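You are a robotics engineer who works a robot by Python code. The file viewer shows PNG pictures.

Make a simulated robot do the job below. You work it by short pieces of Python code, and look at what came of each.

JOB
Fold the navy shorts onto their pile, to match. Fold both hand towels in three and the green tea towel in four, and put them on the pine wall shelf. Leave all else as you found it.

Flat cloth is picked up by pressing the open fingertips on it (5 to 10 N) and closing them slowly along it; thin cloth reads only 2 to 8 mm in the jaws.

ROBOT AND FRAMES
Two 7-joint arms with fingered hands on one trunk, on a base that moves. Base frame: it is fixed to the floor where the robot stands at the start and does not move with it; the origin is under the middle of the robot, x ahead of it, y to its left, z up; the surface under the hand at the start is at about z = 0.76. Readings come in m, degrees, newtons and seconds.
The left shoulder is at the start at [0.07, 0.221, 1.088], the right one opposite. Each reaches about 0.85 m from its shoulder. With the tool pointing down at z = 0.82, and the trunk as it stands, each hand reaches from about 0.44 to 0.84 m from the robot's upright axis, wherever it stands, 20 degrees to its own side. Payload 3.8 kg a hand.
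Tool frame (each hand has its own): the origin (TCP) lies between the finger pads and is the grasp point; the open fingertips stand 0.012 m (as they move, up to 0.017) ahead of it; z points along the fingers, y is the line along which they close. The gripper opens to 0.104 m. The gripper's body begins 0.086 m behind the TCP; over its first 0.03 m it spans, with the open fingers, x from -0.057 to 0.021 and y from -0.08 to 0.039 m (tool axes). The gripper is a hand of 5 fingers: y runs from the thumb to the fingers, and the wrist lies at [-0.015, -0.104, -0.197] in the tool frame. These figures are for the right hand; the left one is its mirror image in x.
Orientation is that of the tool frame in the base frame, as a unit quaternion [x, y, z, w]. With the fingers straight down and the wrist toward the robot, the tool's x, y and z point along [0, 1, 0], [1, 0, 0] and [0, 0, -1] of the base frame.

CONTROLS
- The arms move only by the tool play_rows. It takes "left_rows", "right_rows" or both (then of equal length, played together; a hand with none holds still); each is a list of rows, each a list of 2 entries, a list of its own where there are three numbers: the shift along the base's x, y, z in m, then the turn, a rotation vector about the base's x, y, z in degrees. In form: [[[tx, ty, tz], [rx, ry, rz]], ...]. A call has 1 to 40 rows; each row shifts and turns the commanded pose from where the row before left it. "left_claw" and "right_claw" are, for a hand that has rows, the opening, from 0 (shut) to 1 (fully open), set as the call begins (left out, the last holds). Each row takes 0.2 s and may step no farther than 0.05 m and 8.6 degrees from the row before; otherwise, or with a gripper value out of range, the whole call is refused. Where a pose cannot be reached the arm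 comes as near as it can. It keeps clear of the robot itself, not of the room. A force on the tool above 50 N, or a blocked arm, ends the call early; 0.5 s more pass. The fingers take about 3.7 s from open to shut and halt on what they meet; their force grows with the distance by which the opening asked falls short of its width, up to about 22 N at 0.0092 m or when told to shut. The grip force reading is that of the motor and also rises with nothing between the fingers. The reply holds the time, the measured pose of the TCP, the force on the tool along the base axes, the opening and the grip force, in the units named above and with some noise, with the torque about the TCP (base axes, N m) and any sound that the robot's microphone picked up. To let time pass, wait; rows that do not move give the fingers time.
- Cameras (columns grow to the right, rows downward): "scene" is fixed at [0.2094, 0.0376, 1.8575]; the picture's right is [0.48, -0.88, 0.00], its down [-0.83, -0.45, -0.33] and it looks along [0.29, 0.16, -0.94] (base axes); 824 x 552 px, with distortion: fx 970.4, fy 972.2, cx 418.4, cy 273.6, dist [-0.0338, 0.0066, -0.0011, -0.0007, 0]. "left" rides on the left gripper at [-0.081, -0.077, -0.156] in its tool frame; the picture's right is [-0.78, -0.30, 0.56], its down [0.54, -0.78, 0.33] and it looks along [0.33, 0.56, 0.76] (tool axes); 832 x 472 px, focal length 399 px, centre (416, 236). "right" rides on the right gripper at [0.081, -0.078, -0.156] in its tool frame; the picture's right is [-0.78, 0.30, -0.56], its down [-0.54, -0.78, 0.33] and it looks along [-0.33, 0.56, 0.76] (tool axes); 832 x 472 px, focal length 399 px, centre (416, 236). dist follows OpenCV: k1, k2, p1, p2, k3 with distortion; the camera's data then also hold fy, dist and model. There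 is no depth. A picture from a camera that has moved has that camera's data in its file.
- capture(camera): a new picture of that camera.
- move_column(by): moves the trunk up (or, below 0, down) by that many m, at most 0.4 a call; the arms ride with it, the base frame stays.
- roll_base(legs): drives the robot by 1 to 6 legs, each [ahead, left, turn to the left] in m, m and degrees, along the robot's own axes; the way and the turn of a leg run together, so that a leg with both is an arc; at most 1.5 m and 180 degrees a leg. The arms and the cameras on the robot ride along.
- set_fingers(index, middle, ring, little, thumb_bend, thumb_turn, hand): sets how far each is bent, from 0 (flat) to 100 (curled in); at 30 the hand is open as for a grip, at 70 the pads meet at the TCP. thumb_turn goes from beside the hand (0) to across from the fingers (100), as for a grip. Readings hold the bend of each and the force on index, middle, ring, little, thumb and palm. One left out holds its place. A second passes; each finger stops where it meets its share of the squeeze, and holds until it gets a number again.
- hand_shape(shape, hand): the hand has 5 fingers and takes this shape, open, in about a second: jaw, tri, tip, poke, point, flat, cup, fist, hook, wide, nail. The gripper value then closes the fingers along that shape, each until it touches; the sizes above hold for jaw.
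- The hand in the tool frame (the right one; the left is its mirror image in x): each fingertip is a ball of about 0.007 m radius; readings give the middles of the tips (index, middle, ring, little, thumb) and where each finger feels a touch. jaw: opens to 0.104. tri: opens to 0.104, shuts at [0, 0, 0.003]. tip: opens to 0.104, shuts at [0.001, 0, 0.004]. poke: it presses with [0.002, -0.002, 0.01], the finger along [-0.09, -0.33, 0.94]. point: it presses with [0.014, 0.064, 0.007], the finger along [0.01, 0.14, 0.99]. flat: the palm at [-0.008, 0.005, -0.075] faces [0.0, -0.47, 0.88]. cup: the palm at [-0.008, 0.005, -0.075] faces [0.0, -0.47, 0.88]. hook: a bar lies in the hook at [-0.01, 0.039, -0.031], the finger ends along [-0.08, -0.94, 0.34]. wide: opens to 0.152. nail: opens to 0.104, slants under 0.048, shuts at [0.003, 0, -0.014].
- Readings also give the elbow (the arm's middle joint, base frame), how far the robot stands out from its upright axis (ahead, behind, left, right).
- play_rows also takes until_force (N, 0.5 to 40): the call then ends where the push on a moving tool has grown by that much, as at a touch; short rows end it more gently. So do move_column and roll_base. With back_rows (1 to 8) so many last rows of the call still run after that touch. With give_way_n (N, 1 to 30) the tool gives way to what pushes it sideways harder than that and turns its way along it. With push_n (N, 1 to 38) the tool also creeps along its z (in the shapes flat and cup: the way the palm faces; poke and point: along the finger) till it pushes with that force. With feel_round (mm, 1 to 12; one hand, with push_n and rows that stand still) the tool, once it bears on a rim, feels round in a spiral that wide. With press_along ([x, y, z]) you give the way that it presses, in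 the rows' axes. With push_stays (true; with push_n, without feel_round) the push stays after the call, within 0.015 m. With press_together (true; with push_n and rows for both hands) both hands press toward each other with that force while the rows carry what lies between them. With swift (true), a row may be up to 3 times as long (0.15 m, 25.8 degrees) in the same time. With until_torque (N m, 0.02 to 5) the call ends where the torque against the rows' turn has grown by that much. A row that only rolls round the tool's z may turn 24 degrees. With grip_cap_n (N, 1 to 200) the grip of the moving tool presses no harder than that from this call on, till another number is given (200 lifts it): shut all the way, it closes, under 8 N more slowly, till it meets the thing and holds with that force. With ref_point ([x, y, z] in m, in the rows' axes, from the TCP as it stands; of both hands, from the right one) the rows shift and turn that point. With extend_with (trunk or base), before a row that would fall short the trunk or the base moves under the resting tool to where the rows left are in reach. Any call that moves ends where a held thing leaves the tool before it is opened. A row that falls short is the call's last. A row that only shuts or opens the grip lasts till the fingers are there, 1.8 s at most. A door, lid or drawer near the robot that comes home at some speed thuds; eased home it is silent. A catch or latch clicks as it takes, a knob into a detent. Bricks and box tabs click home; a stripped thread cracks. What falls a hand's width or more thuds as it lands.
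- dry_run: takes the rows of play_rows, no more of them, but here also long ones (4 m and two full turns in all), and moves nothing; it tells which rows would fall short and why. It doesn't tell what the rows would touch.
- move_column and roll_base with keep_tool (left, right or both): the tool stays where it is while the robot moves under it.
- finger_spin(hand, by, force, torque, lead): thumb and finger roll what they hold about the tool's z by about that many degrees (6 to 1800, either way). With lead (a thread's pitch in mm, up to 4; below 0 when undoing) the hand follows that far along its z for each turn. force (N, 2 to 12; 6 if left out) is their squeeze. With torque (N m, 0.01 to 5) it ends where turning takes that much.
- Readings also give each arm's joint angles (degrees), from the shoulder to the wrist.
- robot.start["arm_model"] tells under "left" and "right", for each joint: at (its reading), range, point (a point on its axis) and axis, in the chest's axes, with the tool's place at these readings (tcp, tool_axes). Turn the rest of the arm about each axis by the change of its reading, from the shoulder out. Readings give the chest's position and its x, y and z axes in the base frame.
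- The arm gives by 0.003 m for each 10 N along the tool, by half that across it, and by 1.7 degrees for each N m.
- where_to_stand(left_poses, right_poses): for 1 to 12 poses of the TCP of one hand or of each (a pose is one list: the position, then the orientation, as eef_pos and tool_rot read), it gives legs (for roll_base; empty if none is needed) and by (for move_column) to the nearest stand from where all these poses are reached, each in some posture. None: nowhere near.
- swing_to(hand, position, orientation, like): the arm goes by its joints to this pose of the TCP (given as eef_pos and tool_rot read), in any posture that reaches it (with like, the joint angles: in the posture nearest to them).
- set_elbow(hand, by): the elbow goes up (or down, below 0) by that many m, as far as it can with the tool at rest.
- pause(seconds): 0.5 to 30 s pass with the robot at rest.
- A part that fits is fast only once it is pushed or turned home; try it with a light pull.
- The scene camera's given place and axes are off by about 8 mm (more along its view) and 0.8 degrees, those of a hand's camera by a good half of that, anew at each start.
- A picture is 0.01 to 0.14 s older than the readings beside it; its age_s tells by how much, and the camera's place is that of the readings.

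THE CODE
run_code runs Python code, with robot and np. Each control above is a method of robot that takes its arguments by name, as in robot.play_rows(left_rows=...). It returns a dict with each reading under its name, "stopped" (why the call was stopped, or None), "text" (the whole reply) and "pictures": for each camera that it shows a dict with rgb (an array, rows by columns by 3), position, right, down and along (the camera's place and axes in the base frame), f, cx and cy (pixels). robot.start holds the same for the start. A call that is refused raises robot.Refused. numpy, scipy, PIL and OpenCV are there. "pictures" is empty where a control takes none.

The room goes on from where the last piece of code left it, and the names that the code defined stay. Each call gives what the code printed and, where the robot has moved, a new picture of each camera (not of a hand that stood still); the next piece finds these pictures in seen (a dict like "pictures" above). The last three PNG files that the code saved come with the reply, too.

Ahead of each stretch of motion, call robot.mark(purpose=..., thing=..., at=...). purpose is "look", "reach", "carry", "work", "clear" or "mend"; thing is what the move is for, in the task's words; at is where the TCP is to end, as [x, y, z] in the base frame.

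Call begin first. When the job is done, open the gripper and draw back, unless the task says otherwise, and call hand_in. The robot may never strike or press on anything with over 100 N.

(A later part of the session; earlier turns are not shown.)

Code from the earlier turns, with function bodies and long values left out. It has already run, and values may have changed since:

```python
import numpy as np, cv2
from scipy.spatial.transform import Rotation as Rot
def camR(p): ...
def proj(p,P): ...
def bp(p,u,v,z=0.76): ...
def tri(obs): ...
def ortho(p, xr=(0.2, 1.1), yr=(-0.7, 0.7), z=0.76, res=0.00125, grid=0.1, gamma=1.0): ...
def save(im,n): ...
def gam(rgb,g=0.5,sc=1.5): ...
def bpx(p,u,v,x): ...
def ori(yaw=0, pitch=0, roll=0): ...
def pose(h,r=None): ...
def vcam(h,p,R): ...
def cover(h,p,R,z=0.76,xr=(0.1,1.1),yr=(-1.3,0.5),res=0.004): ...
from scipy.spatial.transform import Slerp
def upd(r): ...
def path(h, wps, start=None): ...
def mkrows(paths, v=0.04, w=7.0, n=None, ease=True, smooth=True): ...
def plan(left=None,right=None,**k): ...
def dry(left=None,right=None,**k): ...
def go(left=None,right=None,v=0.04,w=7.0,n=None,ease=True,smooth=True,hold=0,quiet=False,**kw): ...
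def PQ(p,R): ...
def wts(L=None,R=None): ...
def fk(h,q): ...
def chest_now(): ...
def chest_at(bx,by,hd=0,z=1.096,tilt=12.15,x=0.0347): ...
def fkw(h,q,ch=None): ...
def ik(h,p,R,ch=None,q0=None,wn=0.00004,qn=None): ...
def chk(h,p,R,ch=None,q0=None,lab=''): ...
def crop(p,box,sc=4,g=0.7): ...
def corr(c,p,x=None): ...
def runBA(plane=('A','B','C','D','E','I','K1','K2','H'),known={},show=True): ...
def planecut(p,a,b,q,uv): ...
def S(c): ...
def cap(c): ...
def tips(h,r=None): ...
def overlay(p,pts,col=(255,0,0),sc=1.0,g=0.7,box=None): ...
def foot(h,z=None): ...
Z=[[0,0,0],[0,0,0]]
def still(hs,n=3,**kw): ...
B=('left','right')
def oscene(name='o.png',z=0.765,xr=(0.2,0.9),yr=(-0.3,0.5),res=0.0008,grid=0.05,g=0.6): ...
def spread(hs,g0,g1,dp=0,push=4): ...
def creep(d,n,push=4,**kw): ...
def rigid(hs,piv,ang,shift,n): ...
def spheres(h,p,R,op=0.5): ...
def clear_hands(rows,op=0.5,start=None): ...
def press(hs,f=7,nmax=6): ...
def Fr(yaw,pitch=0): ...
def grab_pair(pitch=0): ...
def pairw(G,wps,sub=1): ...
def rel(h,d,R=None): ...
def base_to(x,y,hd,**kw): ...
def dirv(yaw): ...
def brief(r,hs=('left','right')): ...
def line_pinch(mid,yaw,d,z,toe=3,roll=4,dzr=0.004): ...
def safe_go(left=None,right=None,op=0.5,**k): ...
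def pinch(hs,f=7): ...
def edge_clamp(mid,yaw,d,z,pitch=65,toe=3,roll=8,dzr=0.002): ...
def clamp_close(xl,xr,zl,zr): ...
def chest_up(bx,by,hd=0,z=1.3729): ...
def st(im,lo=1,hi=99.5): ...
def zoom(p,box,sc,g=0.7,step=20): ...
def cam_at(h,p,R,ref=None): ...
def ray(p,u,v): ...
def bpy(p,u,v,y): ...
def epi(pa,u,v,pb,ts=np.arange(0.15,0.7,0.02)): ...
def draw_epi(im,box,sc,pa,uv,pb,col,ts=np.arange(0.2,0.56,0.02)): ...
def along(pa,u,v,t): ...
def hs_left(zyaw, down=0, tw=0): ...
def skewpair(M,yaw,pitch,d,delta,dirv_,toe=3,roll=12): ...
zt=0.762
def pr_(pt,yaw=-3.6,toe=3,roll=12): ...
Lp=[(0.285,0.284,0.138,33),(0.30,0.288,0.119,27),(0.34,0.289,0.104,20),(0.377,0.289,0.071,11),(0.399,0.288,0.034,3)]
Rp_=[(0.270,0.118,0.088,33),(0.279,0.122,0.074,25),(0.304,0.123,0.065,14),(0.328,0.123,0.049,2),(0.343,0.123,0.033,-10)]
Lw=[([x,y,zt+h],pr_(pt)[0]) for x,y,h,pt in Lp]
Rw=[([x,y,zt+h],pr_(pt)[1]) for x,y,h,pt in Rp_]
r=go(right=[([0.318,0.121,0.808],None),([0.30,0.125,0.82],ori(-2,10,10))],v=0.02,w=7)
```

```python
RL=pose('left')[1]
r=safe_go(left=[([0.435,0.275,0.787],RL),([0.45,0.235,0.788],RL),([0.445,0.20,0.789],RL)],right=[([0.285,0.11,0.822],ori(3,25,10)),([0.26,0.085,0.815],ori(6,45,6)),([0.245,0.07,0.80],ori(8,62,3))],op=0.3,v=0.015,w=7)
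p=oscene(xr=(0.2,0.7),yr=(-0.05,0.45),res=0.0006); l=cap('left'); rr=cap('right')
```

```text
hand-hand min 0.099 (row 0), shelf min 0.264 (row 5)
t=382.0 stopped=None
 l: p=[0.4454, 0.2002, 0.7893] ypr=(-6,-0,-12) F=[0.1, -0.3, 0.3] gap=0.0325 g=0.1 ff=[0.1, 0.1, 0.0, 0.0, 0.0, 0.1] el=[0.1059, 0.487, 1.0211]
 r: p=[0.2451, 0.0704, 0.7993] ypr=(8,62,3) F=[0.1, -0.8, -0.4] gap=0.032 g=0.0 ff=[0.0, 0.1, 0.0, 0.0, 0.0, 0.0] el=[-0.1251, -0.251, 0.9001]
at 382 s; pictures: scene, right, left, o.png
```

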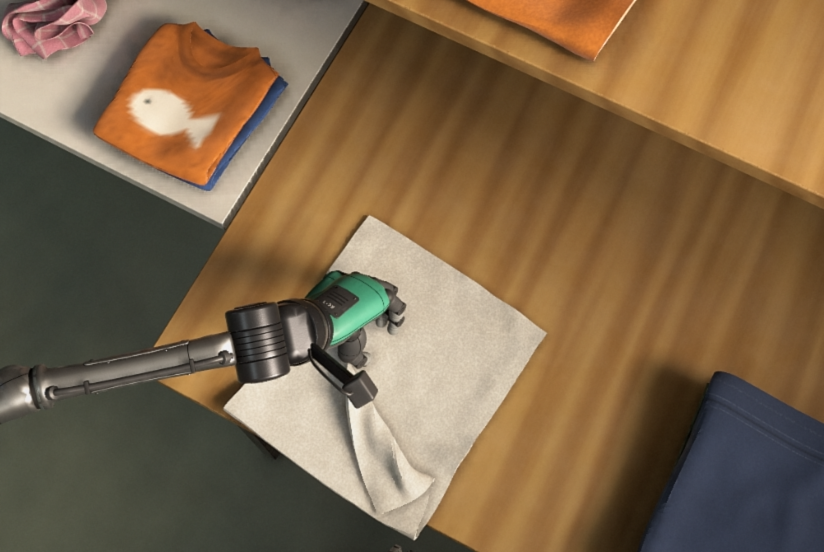

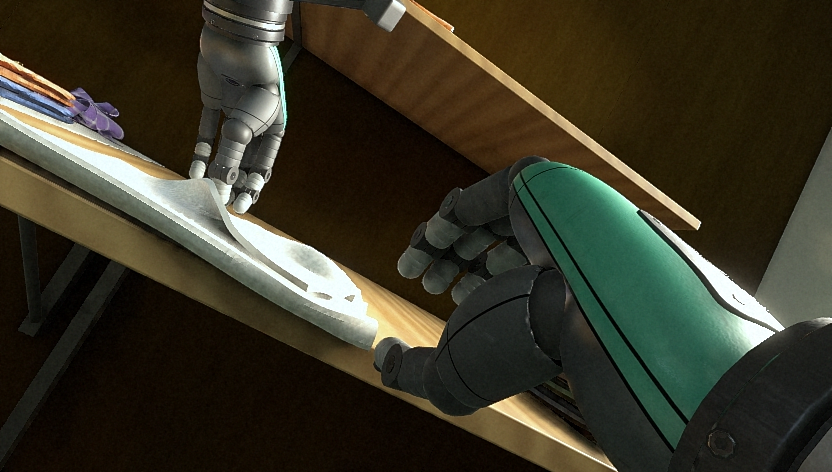

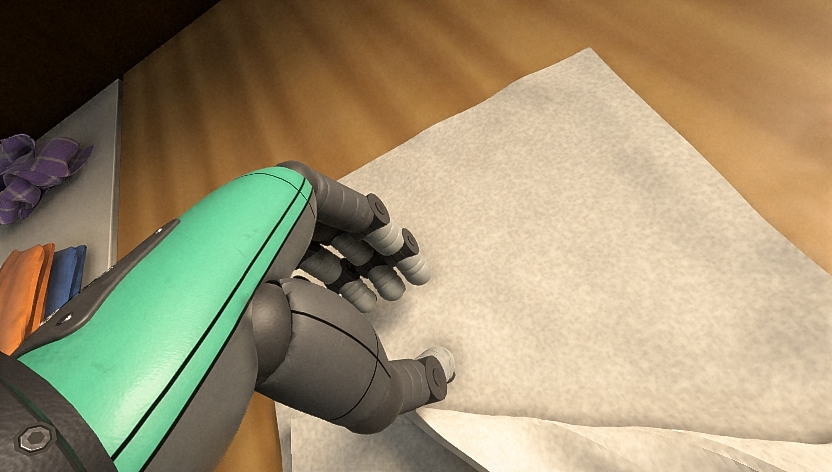

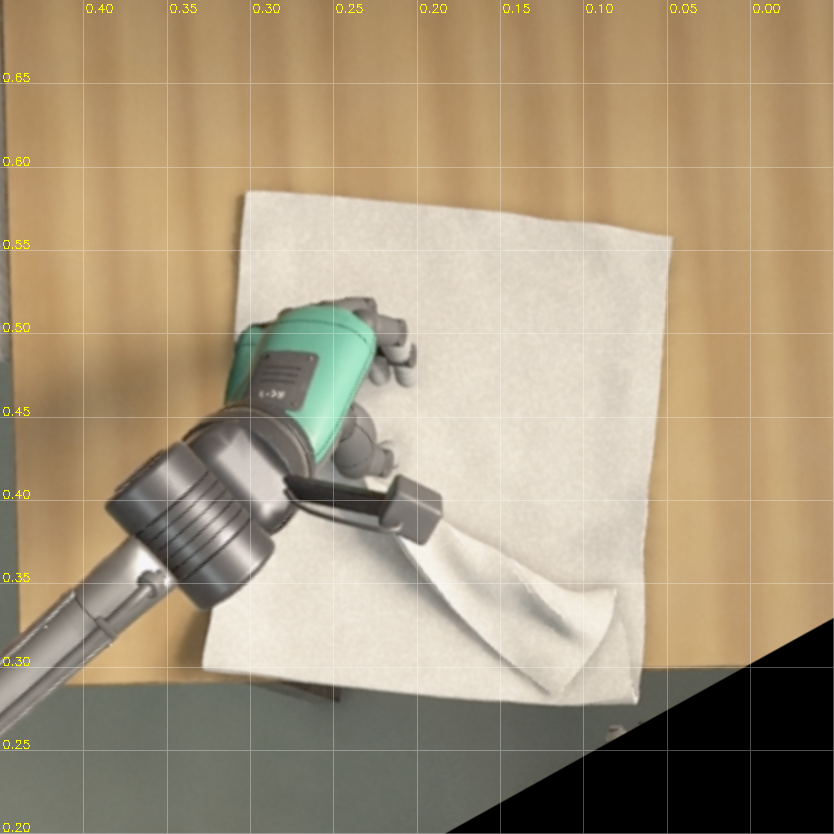

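```python
box=(140,160,420,370); im=zoom(rr,box,4)
pts=[(381,516),(368,490),(358,462),(351,430),(433,478)]
for uv,col in zip(pts,((255,0,0),(0,160,0),(0,0,255),(255,0,255),(0,160,160))):
    for z in (0.765,0.775,0.785,0.795,0.805):
        u,v=proj(rr,bp(p,*uv,z)); c=(int((u-box[0]+.5)*4),int((v-box[1]+.5)*4)); cv2.circle(im,c,2,col,-1); cv2.putText(im,'%.3f'%z,(c[0]+3,c[1]),0,0.35,col,1)
    print(uv,bp(p,*uv,0.78).round(3))
save(im,'c.png'); save(zoom(p,(320,380,480,550),5),'d.png')
```

```text
(381, 516) [0.282 0.111 0.78 ]
(368, 490) [0.299 0.137 0.78 ]
(358, 462) [0.32  0.162 0.78 ]
(351, 430) [0.347 0.187 0.78 ]
(433, 478) [0.345 0.082 0.78 ]
at 382 s; pictures: c.png, d.png
```

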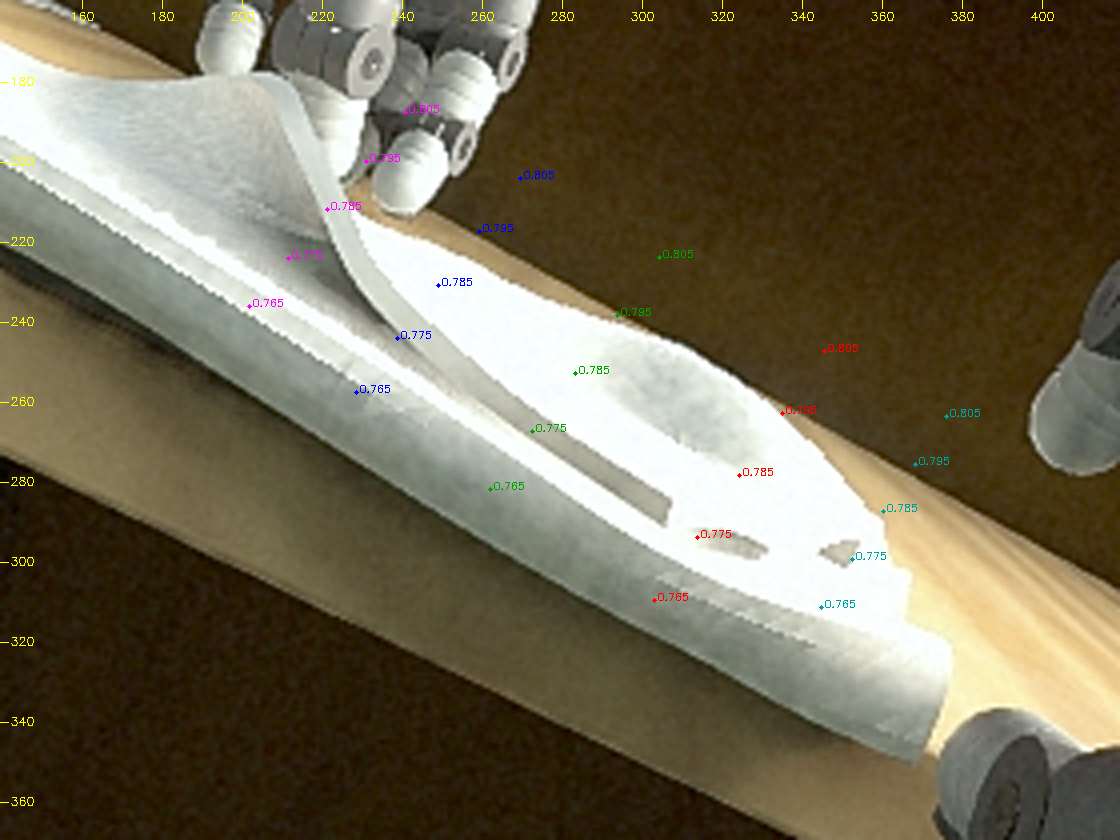

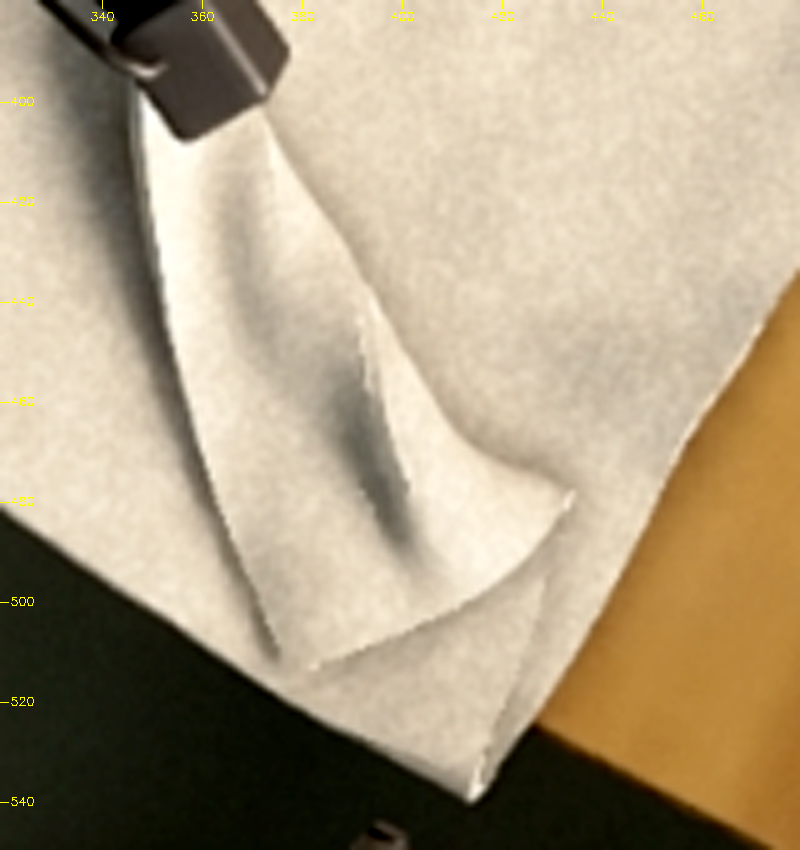

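```python
def at_thumb(pt,R,op): return np.array(pt)-R.apply([0,-(0.007+0.052*op),0.002])
RT=ori(-10,15,-6); op=0.75
T=[(0.41,0.222,0.82),(0.357,0.236,0.812),(0.352,0.228,0.781),(0.355,0.19,0.779),(0.36,0.15,0.779),(0.365,0.115,0.779),(0.383,0.088,0.78),(0.41,0.075,0.783)]
Lw=[(at_thumb(t,RT,0.45 if i==0 else op),RT) for i,t in enumerate(T)]
(_,_),(PRc,RRc)=edge_clamp([0.238,0.19],1.0,0.195,0.762,pitch=82)
Rw=[([0.24,0.08,0.78],Slerp([0,1],Rot.concatenate([pose('right')[1],RRc]))(0.5)),(PRc,RRc)]+[(PRc,RRc)]*6
clear_hands(plan(Lw,Rw,v=0.015),0.7)
r=safe_go(Lw[:3],Rw[:3],op=0.7,v=0.018,left_claw=op,right_claw=0.65,hold=1); print(tips('left')[4])
rr=cap('right'); save(zoom(rr,(100,60,480,400),2.5),'c.png')
```

```text
hand-hand min 0.081 (row 15), shelf min 0.264 (row 2)
hand-hand min 0.110 (row 7), shelf min 0.264 (row 2)
t=383.9 stopped=None
 l: p=[0.3951, 0.2222, 0.7949] ypr=(-10,15,-6) F=[0.0, -0.3, 0.7] gap=0.0775 g=0.0 ff=[0.0, 0.0, 0.0, 0.1, 0.0, 0.0] el=[0.0759, 0.5531, 1.014]
 r: p=[0.2399, 0.0926, 0.7643] ypr=(10,82,-2) F=[0.4, -0.6, -0.2] gap=0.0663 g=0.2 ff=[0.0, 0.0, 0.1, 0.1, 0.0, 0.0] el=[-0.113, -0.202, 0.8579]
[0.3511034  0.22806535 0.77971888]
at 384 s; pictures: scene, right, left, c.png
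```

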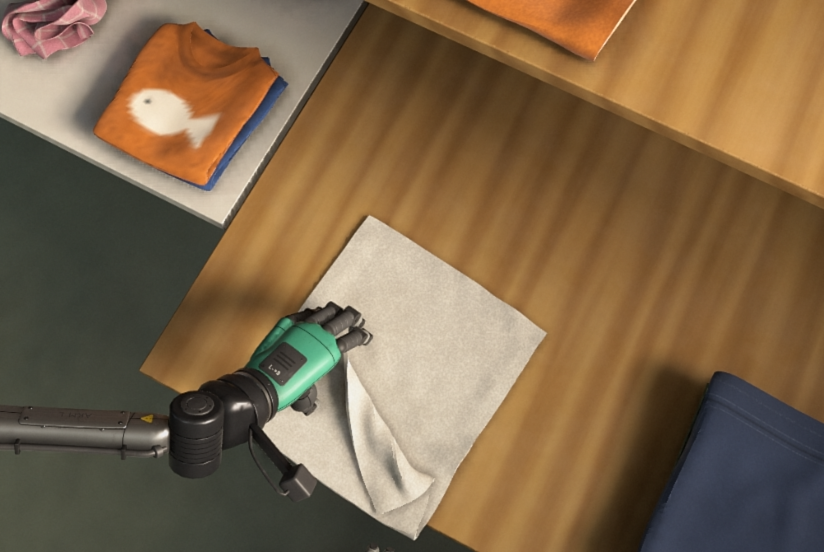

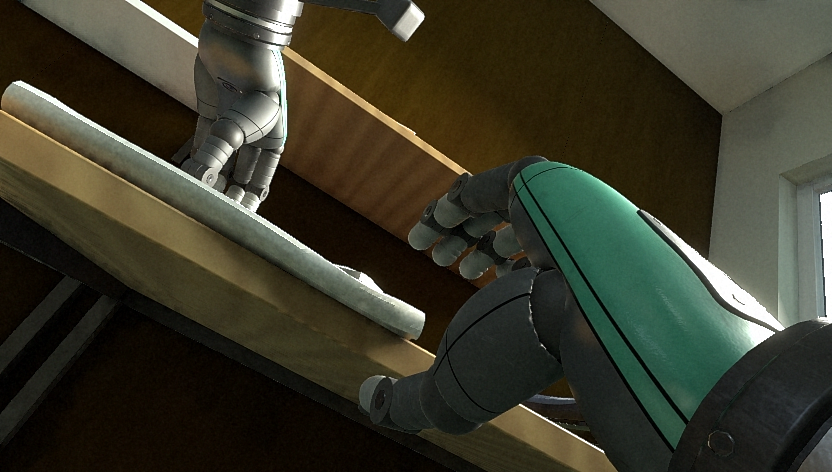

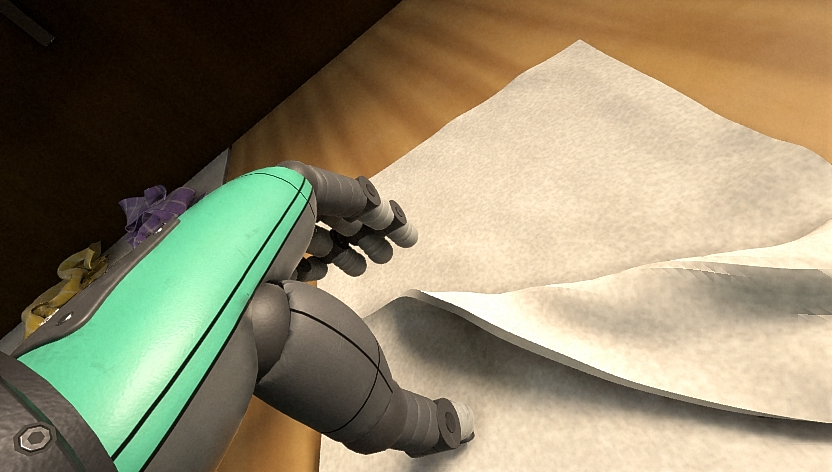

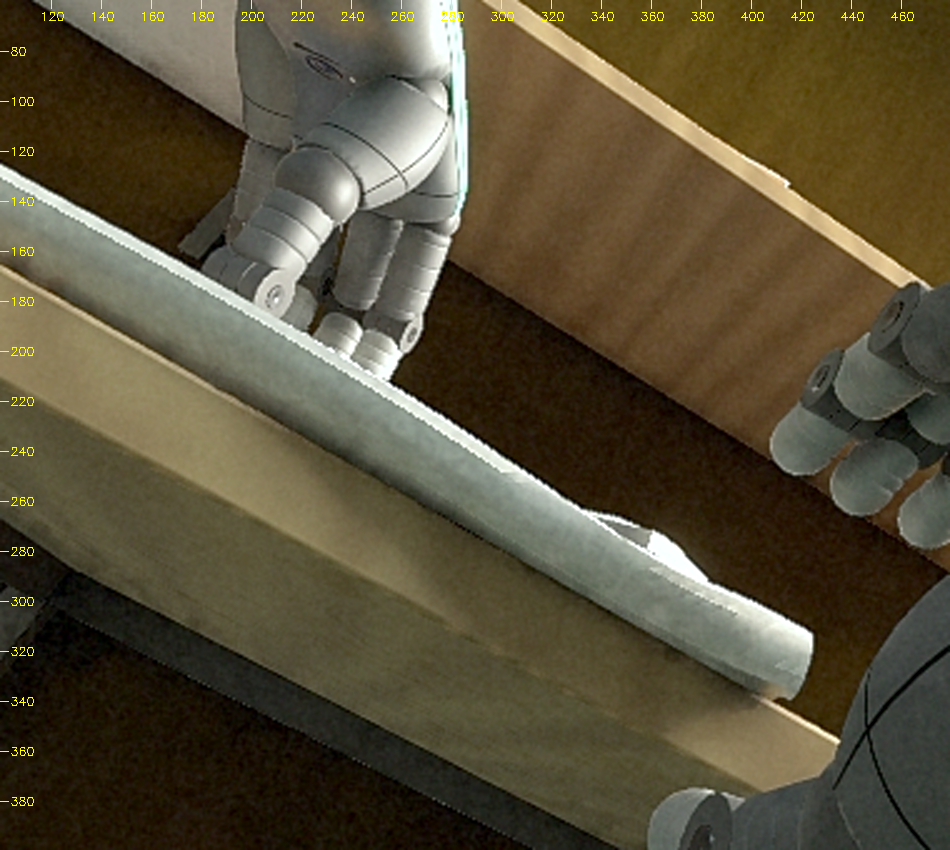

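```python
T=[(0.370,0.212,0.779),(0.374,0.18,0.779),(0.366,0.145,0.779),(0.362,0.115,0.779)]
r=safe_go(left=[(at_thumb(t,RT,op),RT) for t in T],op=0.7,v=0.012)
p=oscene(xr=(0.2,0.7),yr=(-0.05,0.45),res=0.0006)
```

```text
hand-hand min 0.080 (row 11), shelf min 0.307 (row 4)
t=386.7 stopped=None
 l: p=[0.4054, 0.1084, 0.7926] ypr=(-10,15,-6) F=[0.1, -0.2, 0.5] gap=0.0772 g=0.0 ff=[0.0, 0.0, 0.0, 0.1, 0.0, 0.0] el=[0.1101, 0.4551, 1.005]
at 387 s; pictures: scene, left, o.png
```

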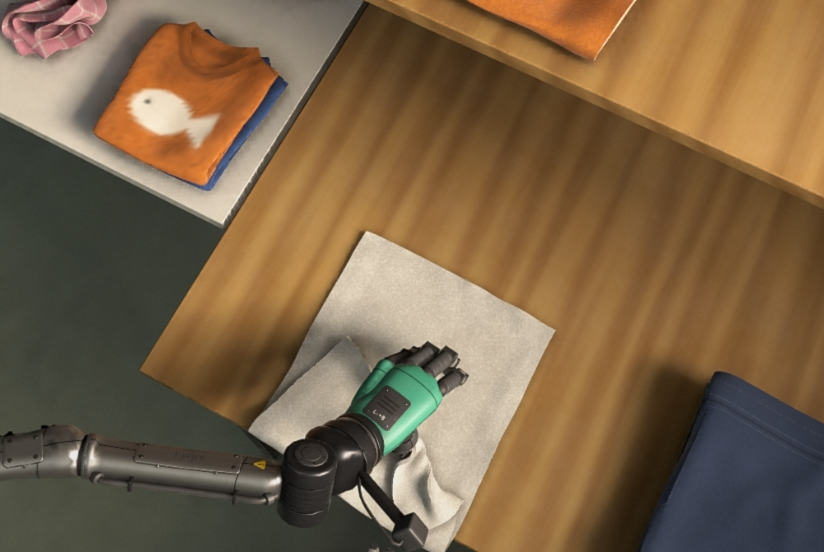

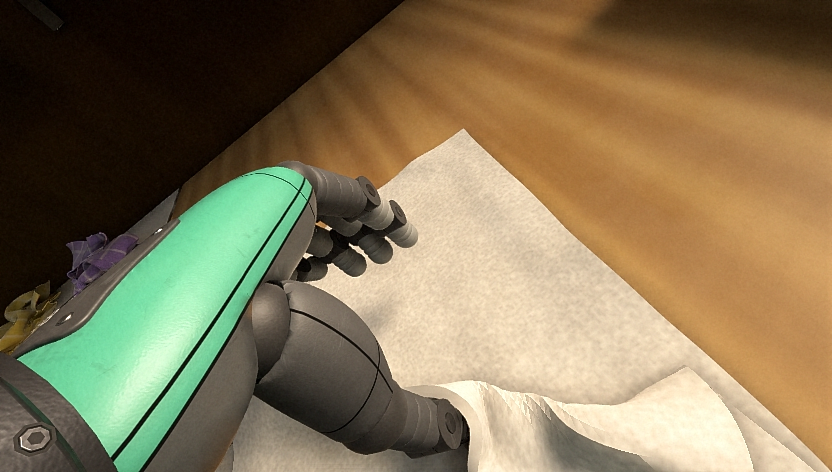

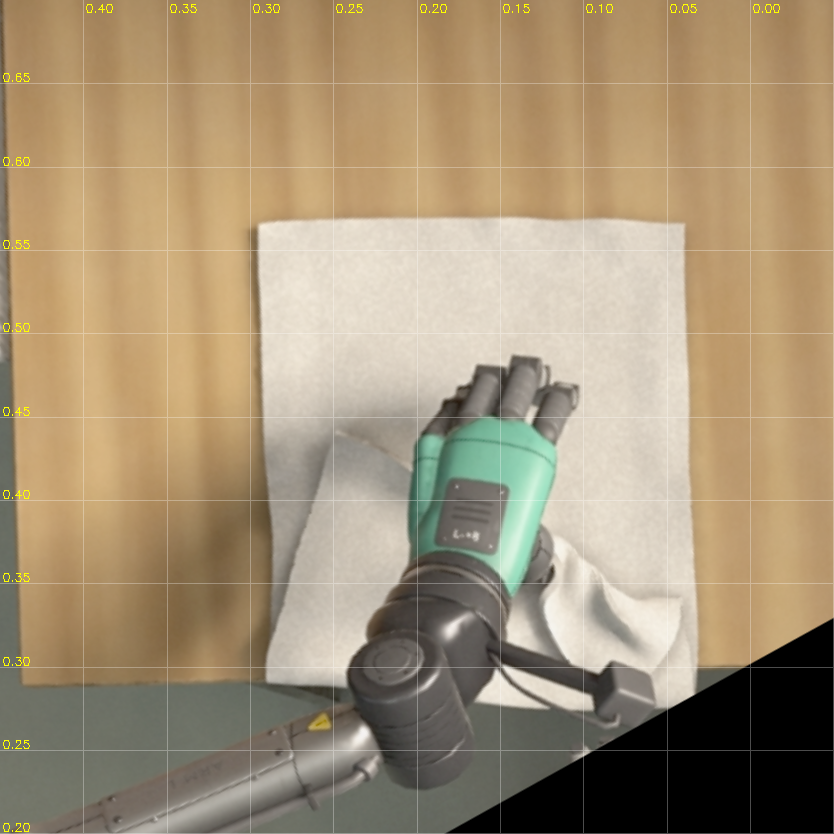

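```python
robot.mark(purpose='mend',thing='grey hand towel: open the skewed fold again',at=[0.22,0.15,0.87])
pL=pose('left')[0]; tgt=at_thumb((0.372,0.118,0.781),RT,0.0)
print(pL,tgt)
rows=plan([(tgt,RT)],[([0.20,-0.02,0.83],ori(32,55,0))],n=14,ease=False); clear_hands(rows,0.5)
r=upd(robot.play_rows(left_rows=rows['left_rows']+[Z]*2,right_rows=rows['right_rows']+[Z]*2,left_claw=0,right_claw=0.42)); brief(r)
l=cap('left'); rr=cap('right'); p=cap('scene')
```

```text
[0.4054 0.1084 0.7926] [0.37821694 0.11730113 0.78472308]
hand-hand min 0.060 (row 7), shelf min 0.318 (row 0)
t=390.1 stopped=None
 l: p=[0.3783, 0.1168, 0.7839] ypr=(-10,15,-6) F=[0.7, -0.4, 1.6] gap=0.0 g=22.2 ff=[0.0, 0.0, 0.0, 0.0, 0.0, 0.1] el=[0.1038, 0.472, 0.9982]
 r: p=[0.2007, -0.0202, 0.8299] ypr=(32,55,-0) F=[0.0, -0.5, -0.3] gap=0.0434 g=0.0 ff=[0.0, 0.0, 0.1, 0.1, 0.1, 0.0] el=[-0.1517, -0.3252, 1.0759]
at 390 s; pictures: scene, right, left
```

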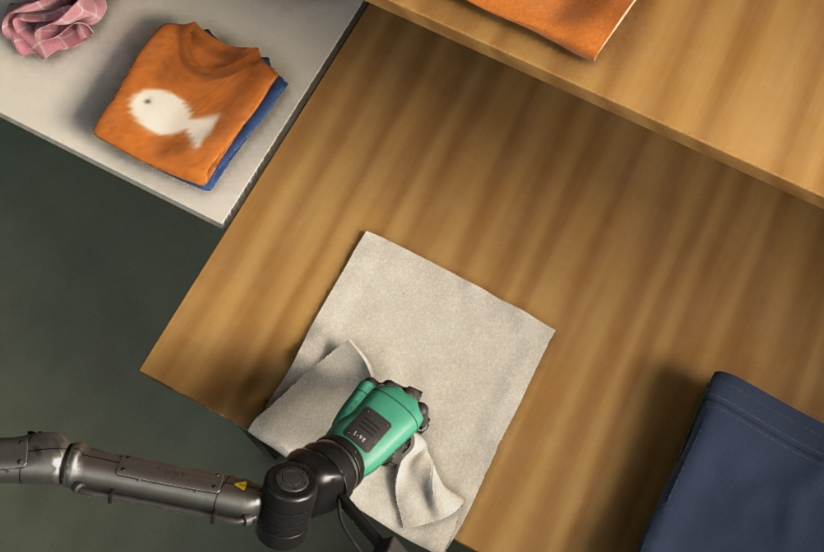

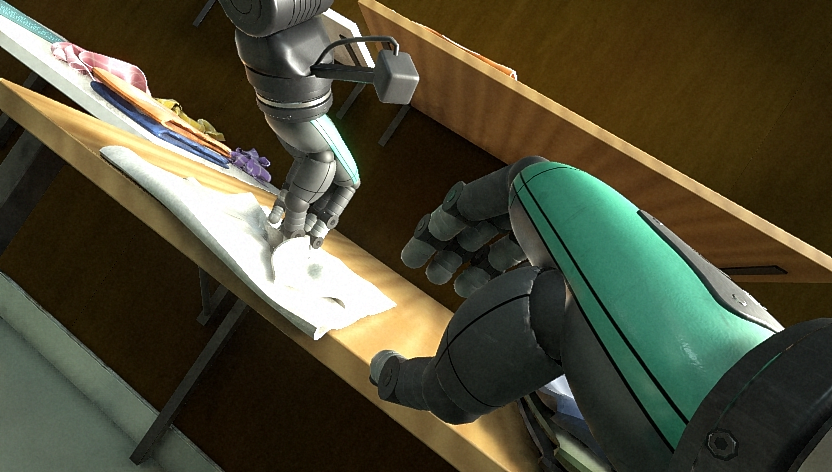

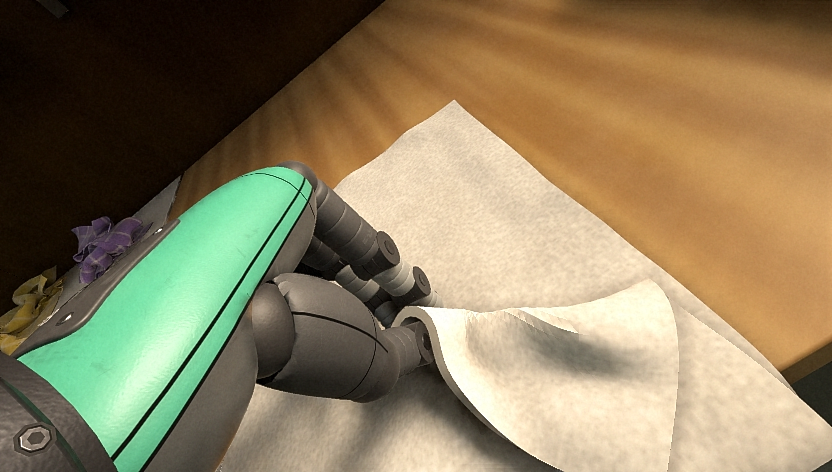

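```python
r=safe_go(left=[([0.36,0.135,0.84],ori(-12,20,-6)),([0.30,0.16,0.888],ori(-16,30,-6)),([0.25,0.168,0.885],ori(-20,38,-5)),([0.215,0.17,0.865],ori(-22,45,-4))],op=0.3,v=0.018,hold=2)
l=cap('left'); rr=cap('right'); p=cap('scene')
save(st(gam(rr['rgb'],1.0,1.5)),'c.png')
```

```text
hand-hand min 0.081 (row 0), shelf min 0.317 (row 4)
t=393.6 stopped=None
 l: p=[0.2158, 0.1705, 0.8655] ypr=(-22,45,-4) F=[0.2, -0.3, 0.1] gap=0.0 g=21.6 ff=[0.0, 0.1, 0.0, 0.0, 0.1, 0.0] el=[0.034, 0.5929, 0.9819]
at 395 s; pictures: scene, left, c.png
```

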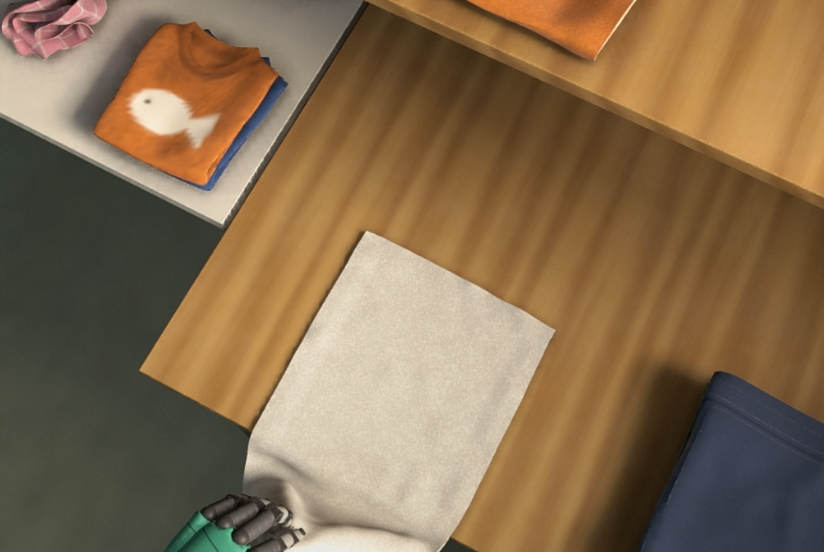

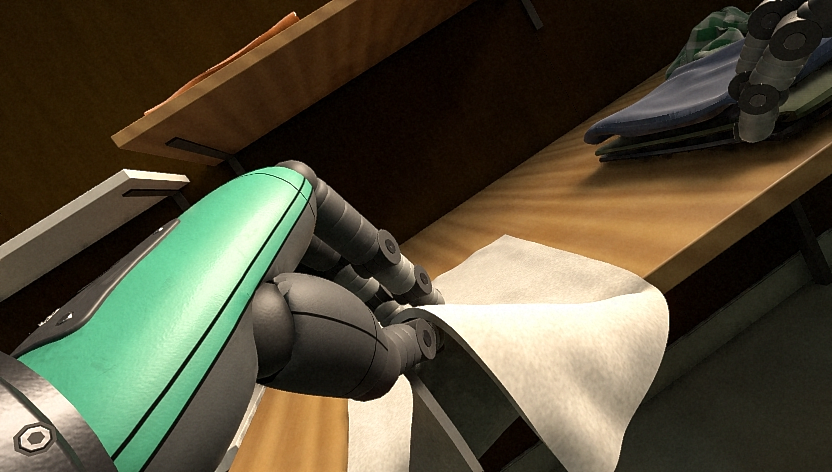

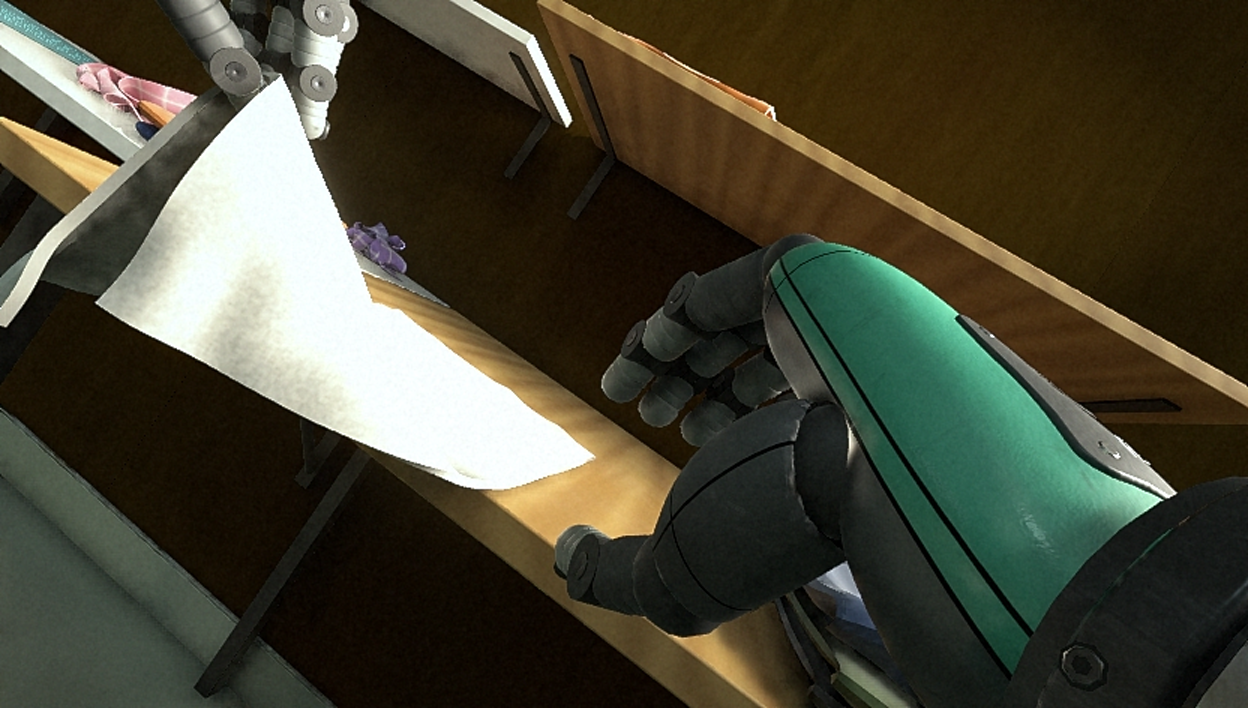

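```python
def pr2(pt,yaw=1.0,toe=3,roll=13): F=Fr(yaw,pt); return F*ori(-toe,0,-roll),F*ori(toe,0,roll)
RLd,RRd=pr2(25)
chk('left',[0.57,0.252,0.775],RLd); chk('right',[0.57,0.082,0.777],RRd)
robot.mark(purpose='mend',thing='grey hand towel: slide it forward to take its near edge anew',at=[0.43,0.08,0.777])
r=safe_go(left=[([0.20,0.17,0.835],ori(-22,48,-4)),([0.19,0.17,0.80],ori(-22,52,-4)),([0.19,0.17,0.79],ori(-22,52,-4))],
          right=[([0.32,0.02,0.85],ori(20,38,6)),([0.42,0.075,0.815],RRd),([0.43,0.08,0.787],RRd)],op=0.2,v=0.028,right_claw=0.0)
r=upd(robot.play_rows(right_rows=[[[0,0,-0.003],[0,0,0]]]*7,until_force=3.5)); brief(r)
```

```text
l [0.57  0.252 0.775] err 0.000 0.0 q [ 67   4 -39  40  17 -26  30] el [0.09 0.41 0.94] wr [0.4  0.31 0.9 ]
 r [0.57  0.082 0.777] err 0.000 0.0 q [ 66   9 -35  43  30 -26  15] el [ 0.08 -0.06  0.94] wr [0.4  0.01 0.91]
hand-hand min 0.078 (row 6), shelf min 0.301 (row 8)
t=397.5 stopped=None
 l: p=[0.1898, 0.1691, 0.7897] ypr=(-22,52,-4) F=[0.1, -0.2, 0.5] gap=0.0 g=22.6 ff=[0.1, 0.0, 0.1, 0.0, 0.1, 0.0] el=[0.017, 0.5779, 0.9358]
 r: p=[0.4297, 0.0805, 0.7868] ypr=(9,25,11) F=[-0.4, -0.7, -0.2] gap=0.0 g=3.1 ff=[0.0, 0.0, 0.0, 0.1, 0.0, 0.0] el=[0.0239, -0.213, 0.963]
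t=399.2 stopped=stopped in row 5 (right hand): the force on the tool changed by as much as was asked; the commanded pose now lies on the row's line, as far along as the tool got
 l: p=[0.1896, 0.1693, 0.7896] ypr=(-22,52,-4) F=[0.3, -0.1, 0.5] gap=0.0 g=22.6 ff=[0.0, 0.1, 0.0, 0.0, 0.0, 0.1] el=[0.017, 0.5779, 0.9358]
 r: p=[0.43, 0.08, 0.7815] ypr=(9,25,11) F=[0.6, -0.9, 1.5] gap=0.0 g=21.7 ff=[0.1, 0.0, 0.0, 0.0, 0.0, 0.0] el=[0.0229, -0.2118, 0.9589]
at 399 s; pictures: scene, right, left
```

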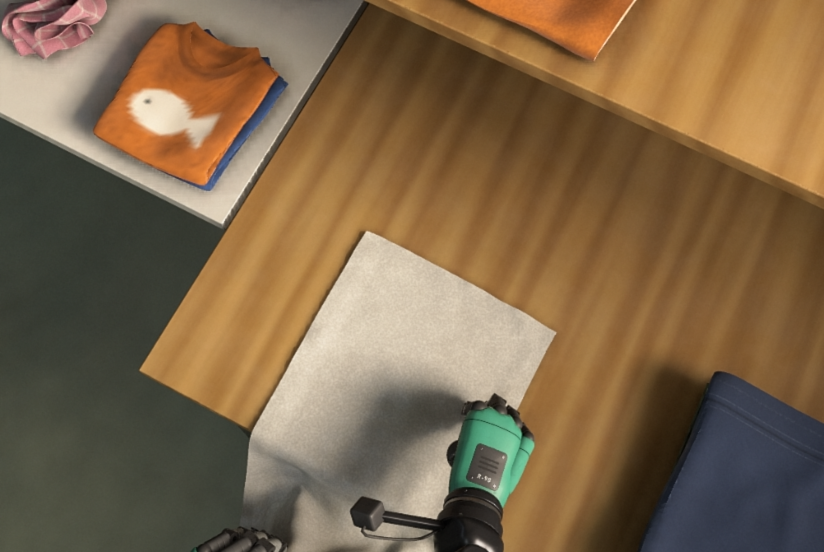

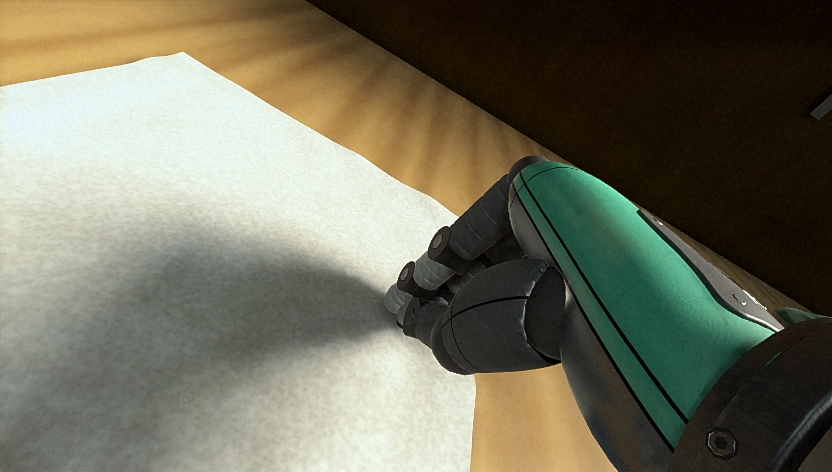

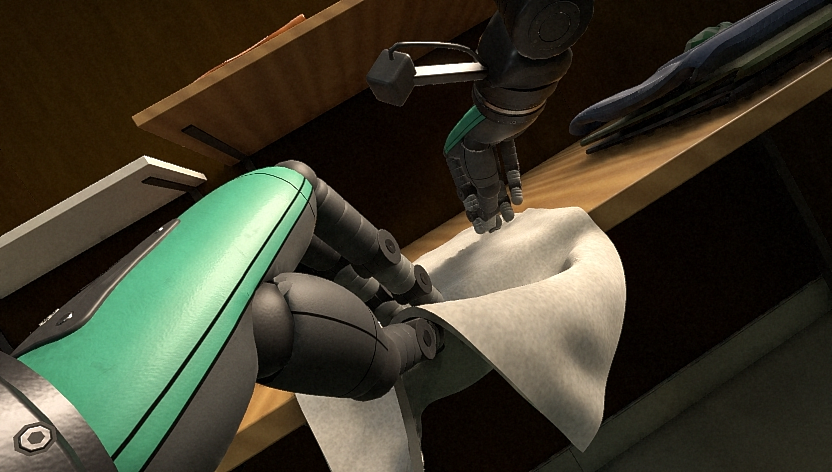

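```python
r=upd(robot.play_rows(left_rows=[Z]*3,right_rows=[[[0,0,-0.002],[0,0,0]]]+[Z]*2,left_claw=0.25))
r=safe_go(left=[([0.172,0.175,0.80],ori(-22,42,-5)),([0.175,0.20,0.83],ori(-20,35,-8))],op=0.25,v=0.015,quiet=True)
l=cap('left')
r=safe_go(left=[([0.30,0.255,0.85],ori(-12,30,-11)),([0.415,0.254,0.815],RLd),([0.427,0.252,0.784],RLd)],op=0.1,v=0.032,left_claw=0.0)
r=upd(robot.play_rows(left_rows=[[[0,0,-0.003],[0,0,0]]]*7,until_force=3.5)); brief(r)
save(gam(l['rgb'],0.7,1),'c.png')
```

```text
hand-hand min 0.086 (row 0), shelf min 0.322 (row 0)
hand-hand min 0.033 (row 10), shelf min 0.306 (row 8)
t=407.6 stopped=None
 l: p=[0.4282, 0.2517, 0.7841] ypr=(-7,25,-11) F=[0.1, -0.3, 0.9] gap=0.0 g=3.1 ff=[0.0, 0.0, 0.0, 0.1, 0.0, 0.0] el=[0.0651, 0.566, 1.0041]
t=409.4 stopped=stopped in row 5 (left hand): the force on the tool changed by as much as was asked; the commanded pose now lies on the row's line, as far along as the tool got
 l: p=[0.4284, 0.2522, 0.7759] ypr=(-7,26,-11) F=[-0.1, 0.3, 2.0] gap=0.0 g=22.2 ff=[0.1, 0.0, 0.1, 0.0, 0.0, 0.0] el=[0.0651, 0.564, 1.0018]
 r: p=[0.4298, 0.0798, 0.7814] ypr=(9,25,10) F=[0.5, -0.7, 1.2] gap=0.0 g=21.7 ff=[0.0, 0.1, 0.1, 0.0, 0.0, 0.1] el=[0.023, -0.2108, 0.96]
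at 410 s; pictures: scene, left, c.png
```

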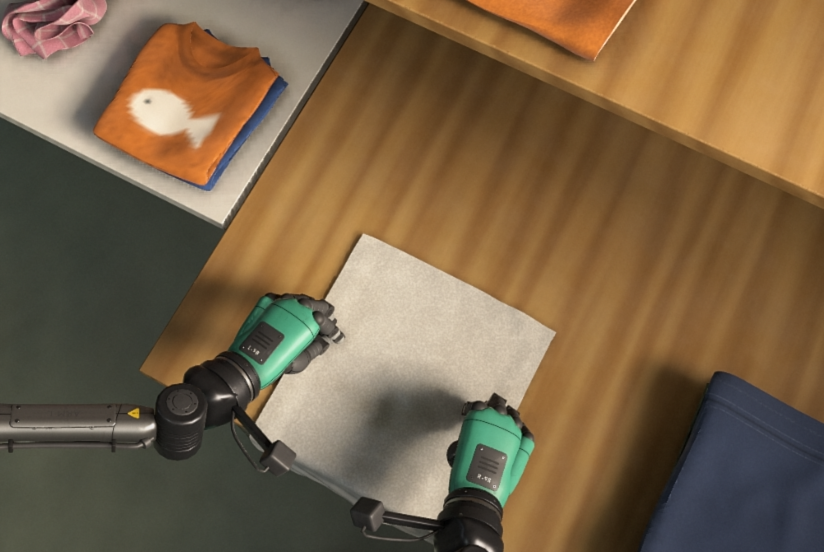

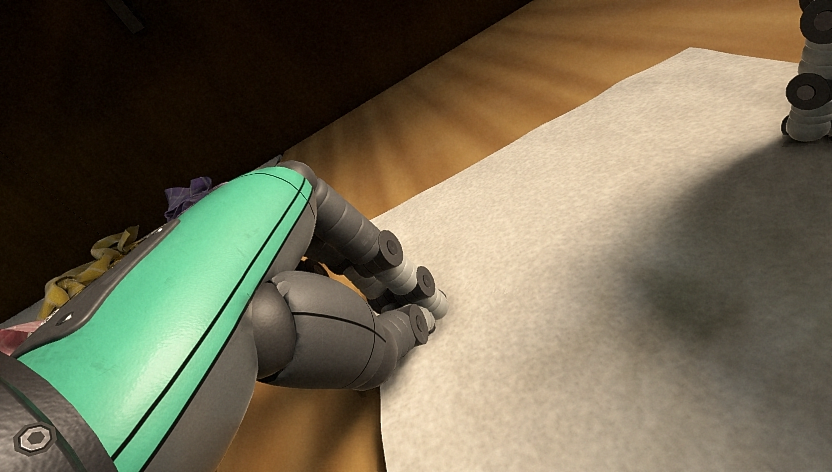

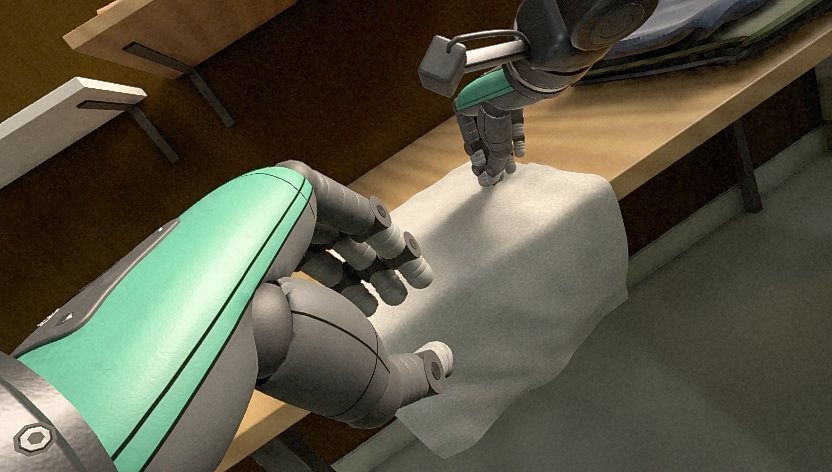

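```python
print([bpx(l,627,298,x).round(3) for x in (0.28,0.295)],[bpx(l,447,460,x).round(3) for x in (0.28,0.295)])
n=14; w=np.r_[0.5,np.ones(n-2),0.5]; w/=w.sum()
def dr(d): return [[(np.array(d)*a).tolist(),[0,0,0]] for a in w]
r=upd(robot.play_rows(left_rows=[[[0,0,-0.002],[0,0,0]]]+dr([0.122,0.003,0]),right_rows=[[[0,0,-0.003],[0,0,0]]]+dr([0.122,0.003,0]))); brief(r)
p=oscene(xr=(0.2,0.75),yr=(-0.05,0.45),res=0.0006)
```

```text
[array([0.28 , 0.052, 0.67 ]), array([0.295, 0.045, 0.656])] [array([0.28 , 0.262, 0.634]), array([0.295, 0.266, 0.618])]
t=415.3 stopped=None
 l: p=[0.5488, 0.2543, 0.7741] ypr=(-7,25,-11) F=[0.4, -0.2, 0.9] gap=0.0 g=21.9 ff=[0.0, 0.0, 0.0, 0.0, 0.0, 0.1] el=[0.1068, 0.4709, 1.0092]
 r: p=[0.5526, 0.0825, 0.7804] ypr=(9,26,11) F=[-2.2, -0.3, 4.4] gap=0.0 g=21.7 ff=[0.0, 0.0, 0.1, 0.1, 0.1, 0.1] el=[0.0913, -0.1189, 0.9849]
at 416 s; pictures: scene, right, left, o.png
```

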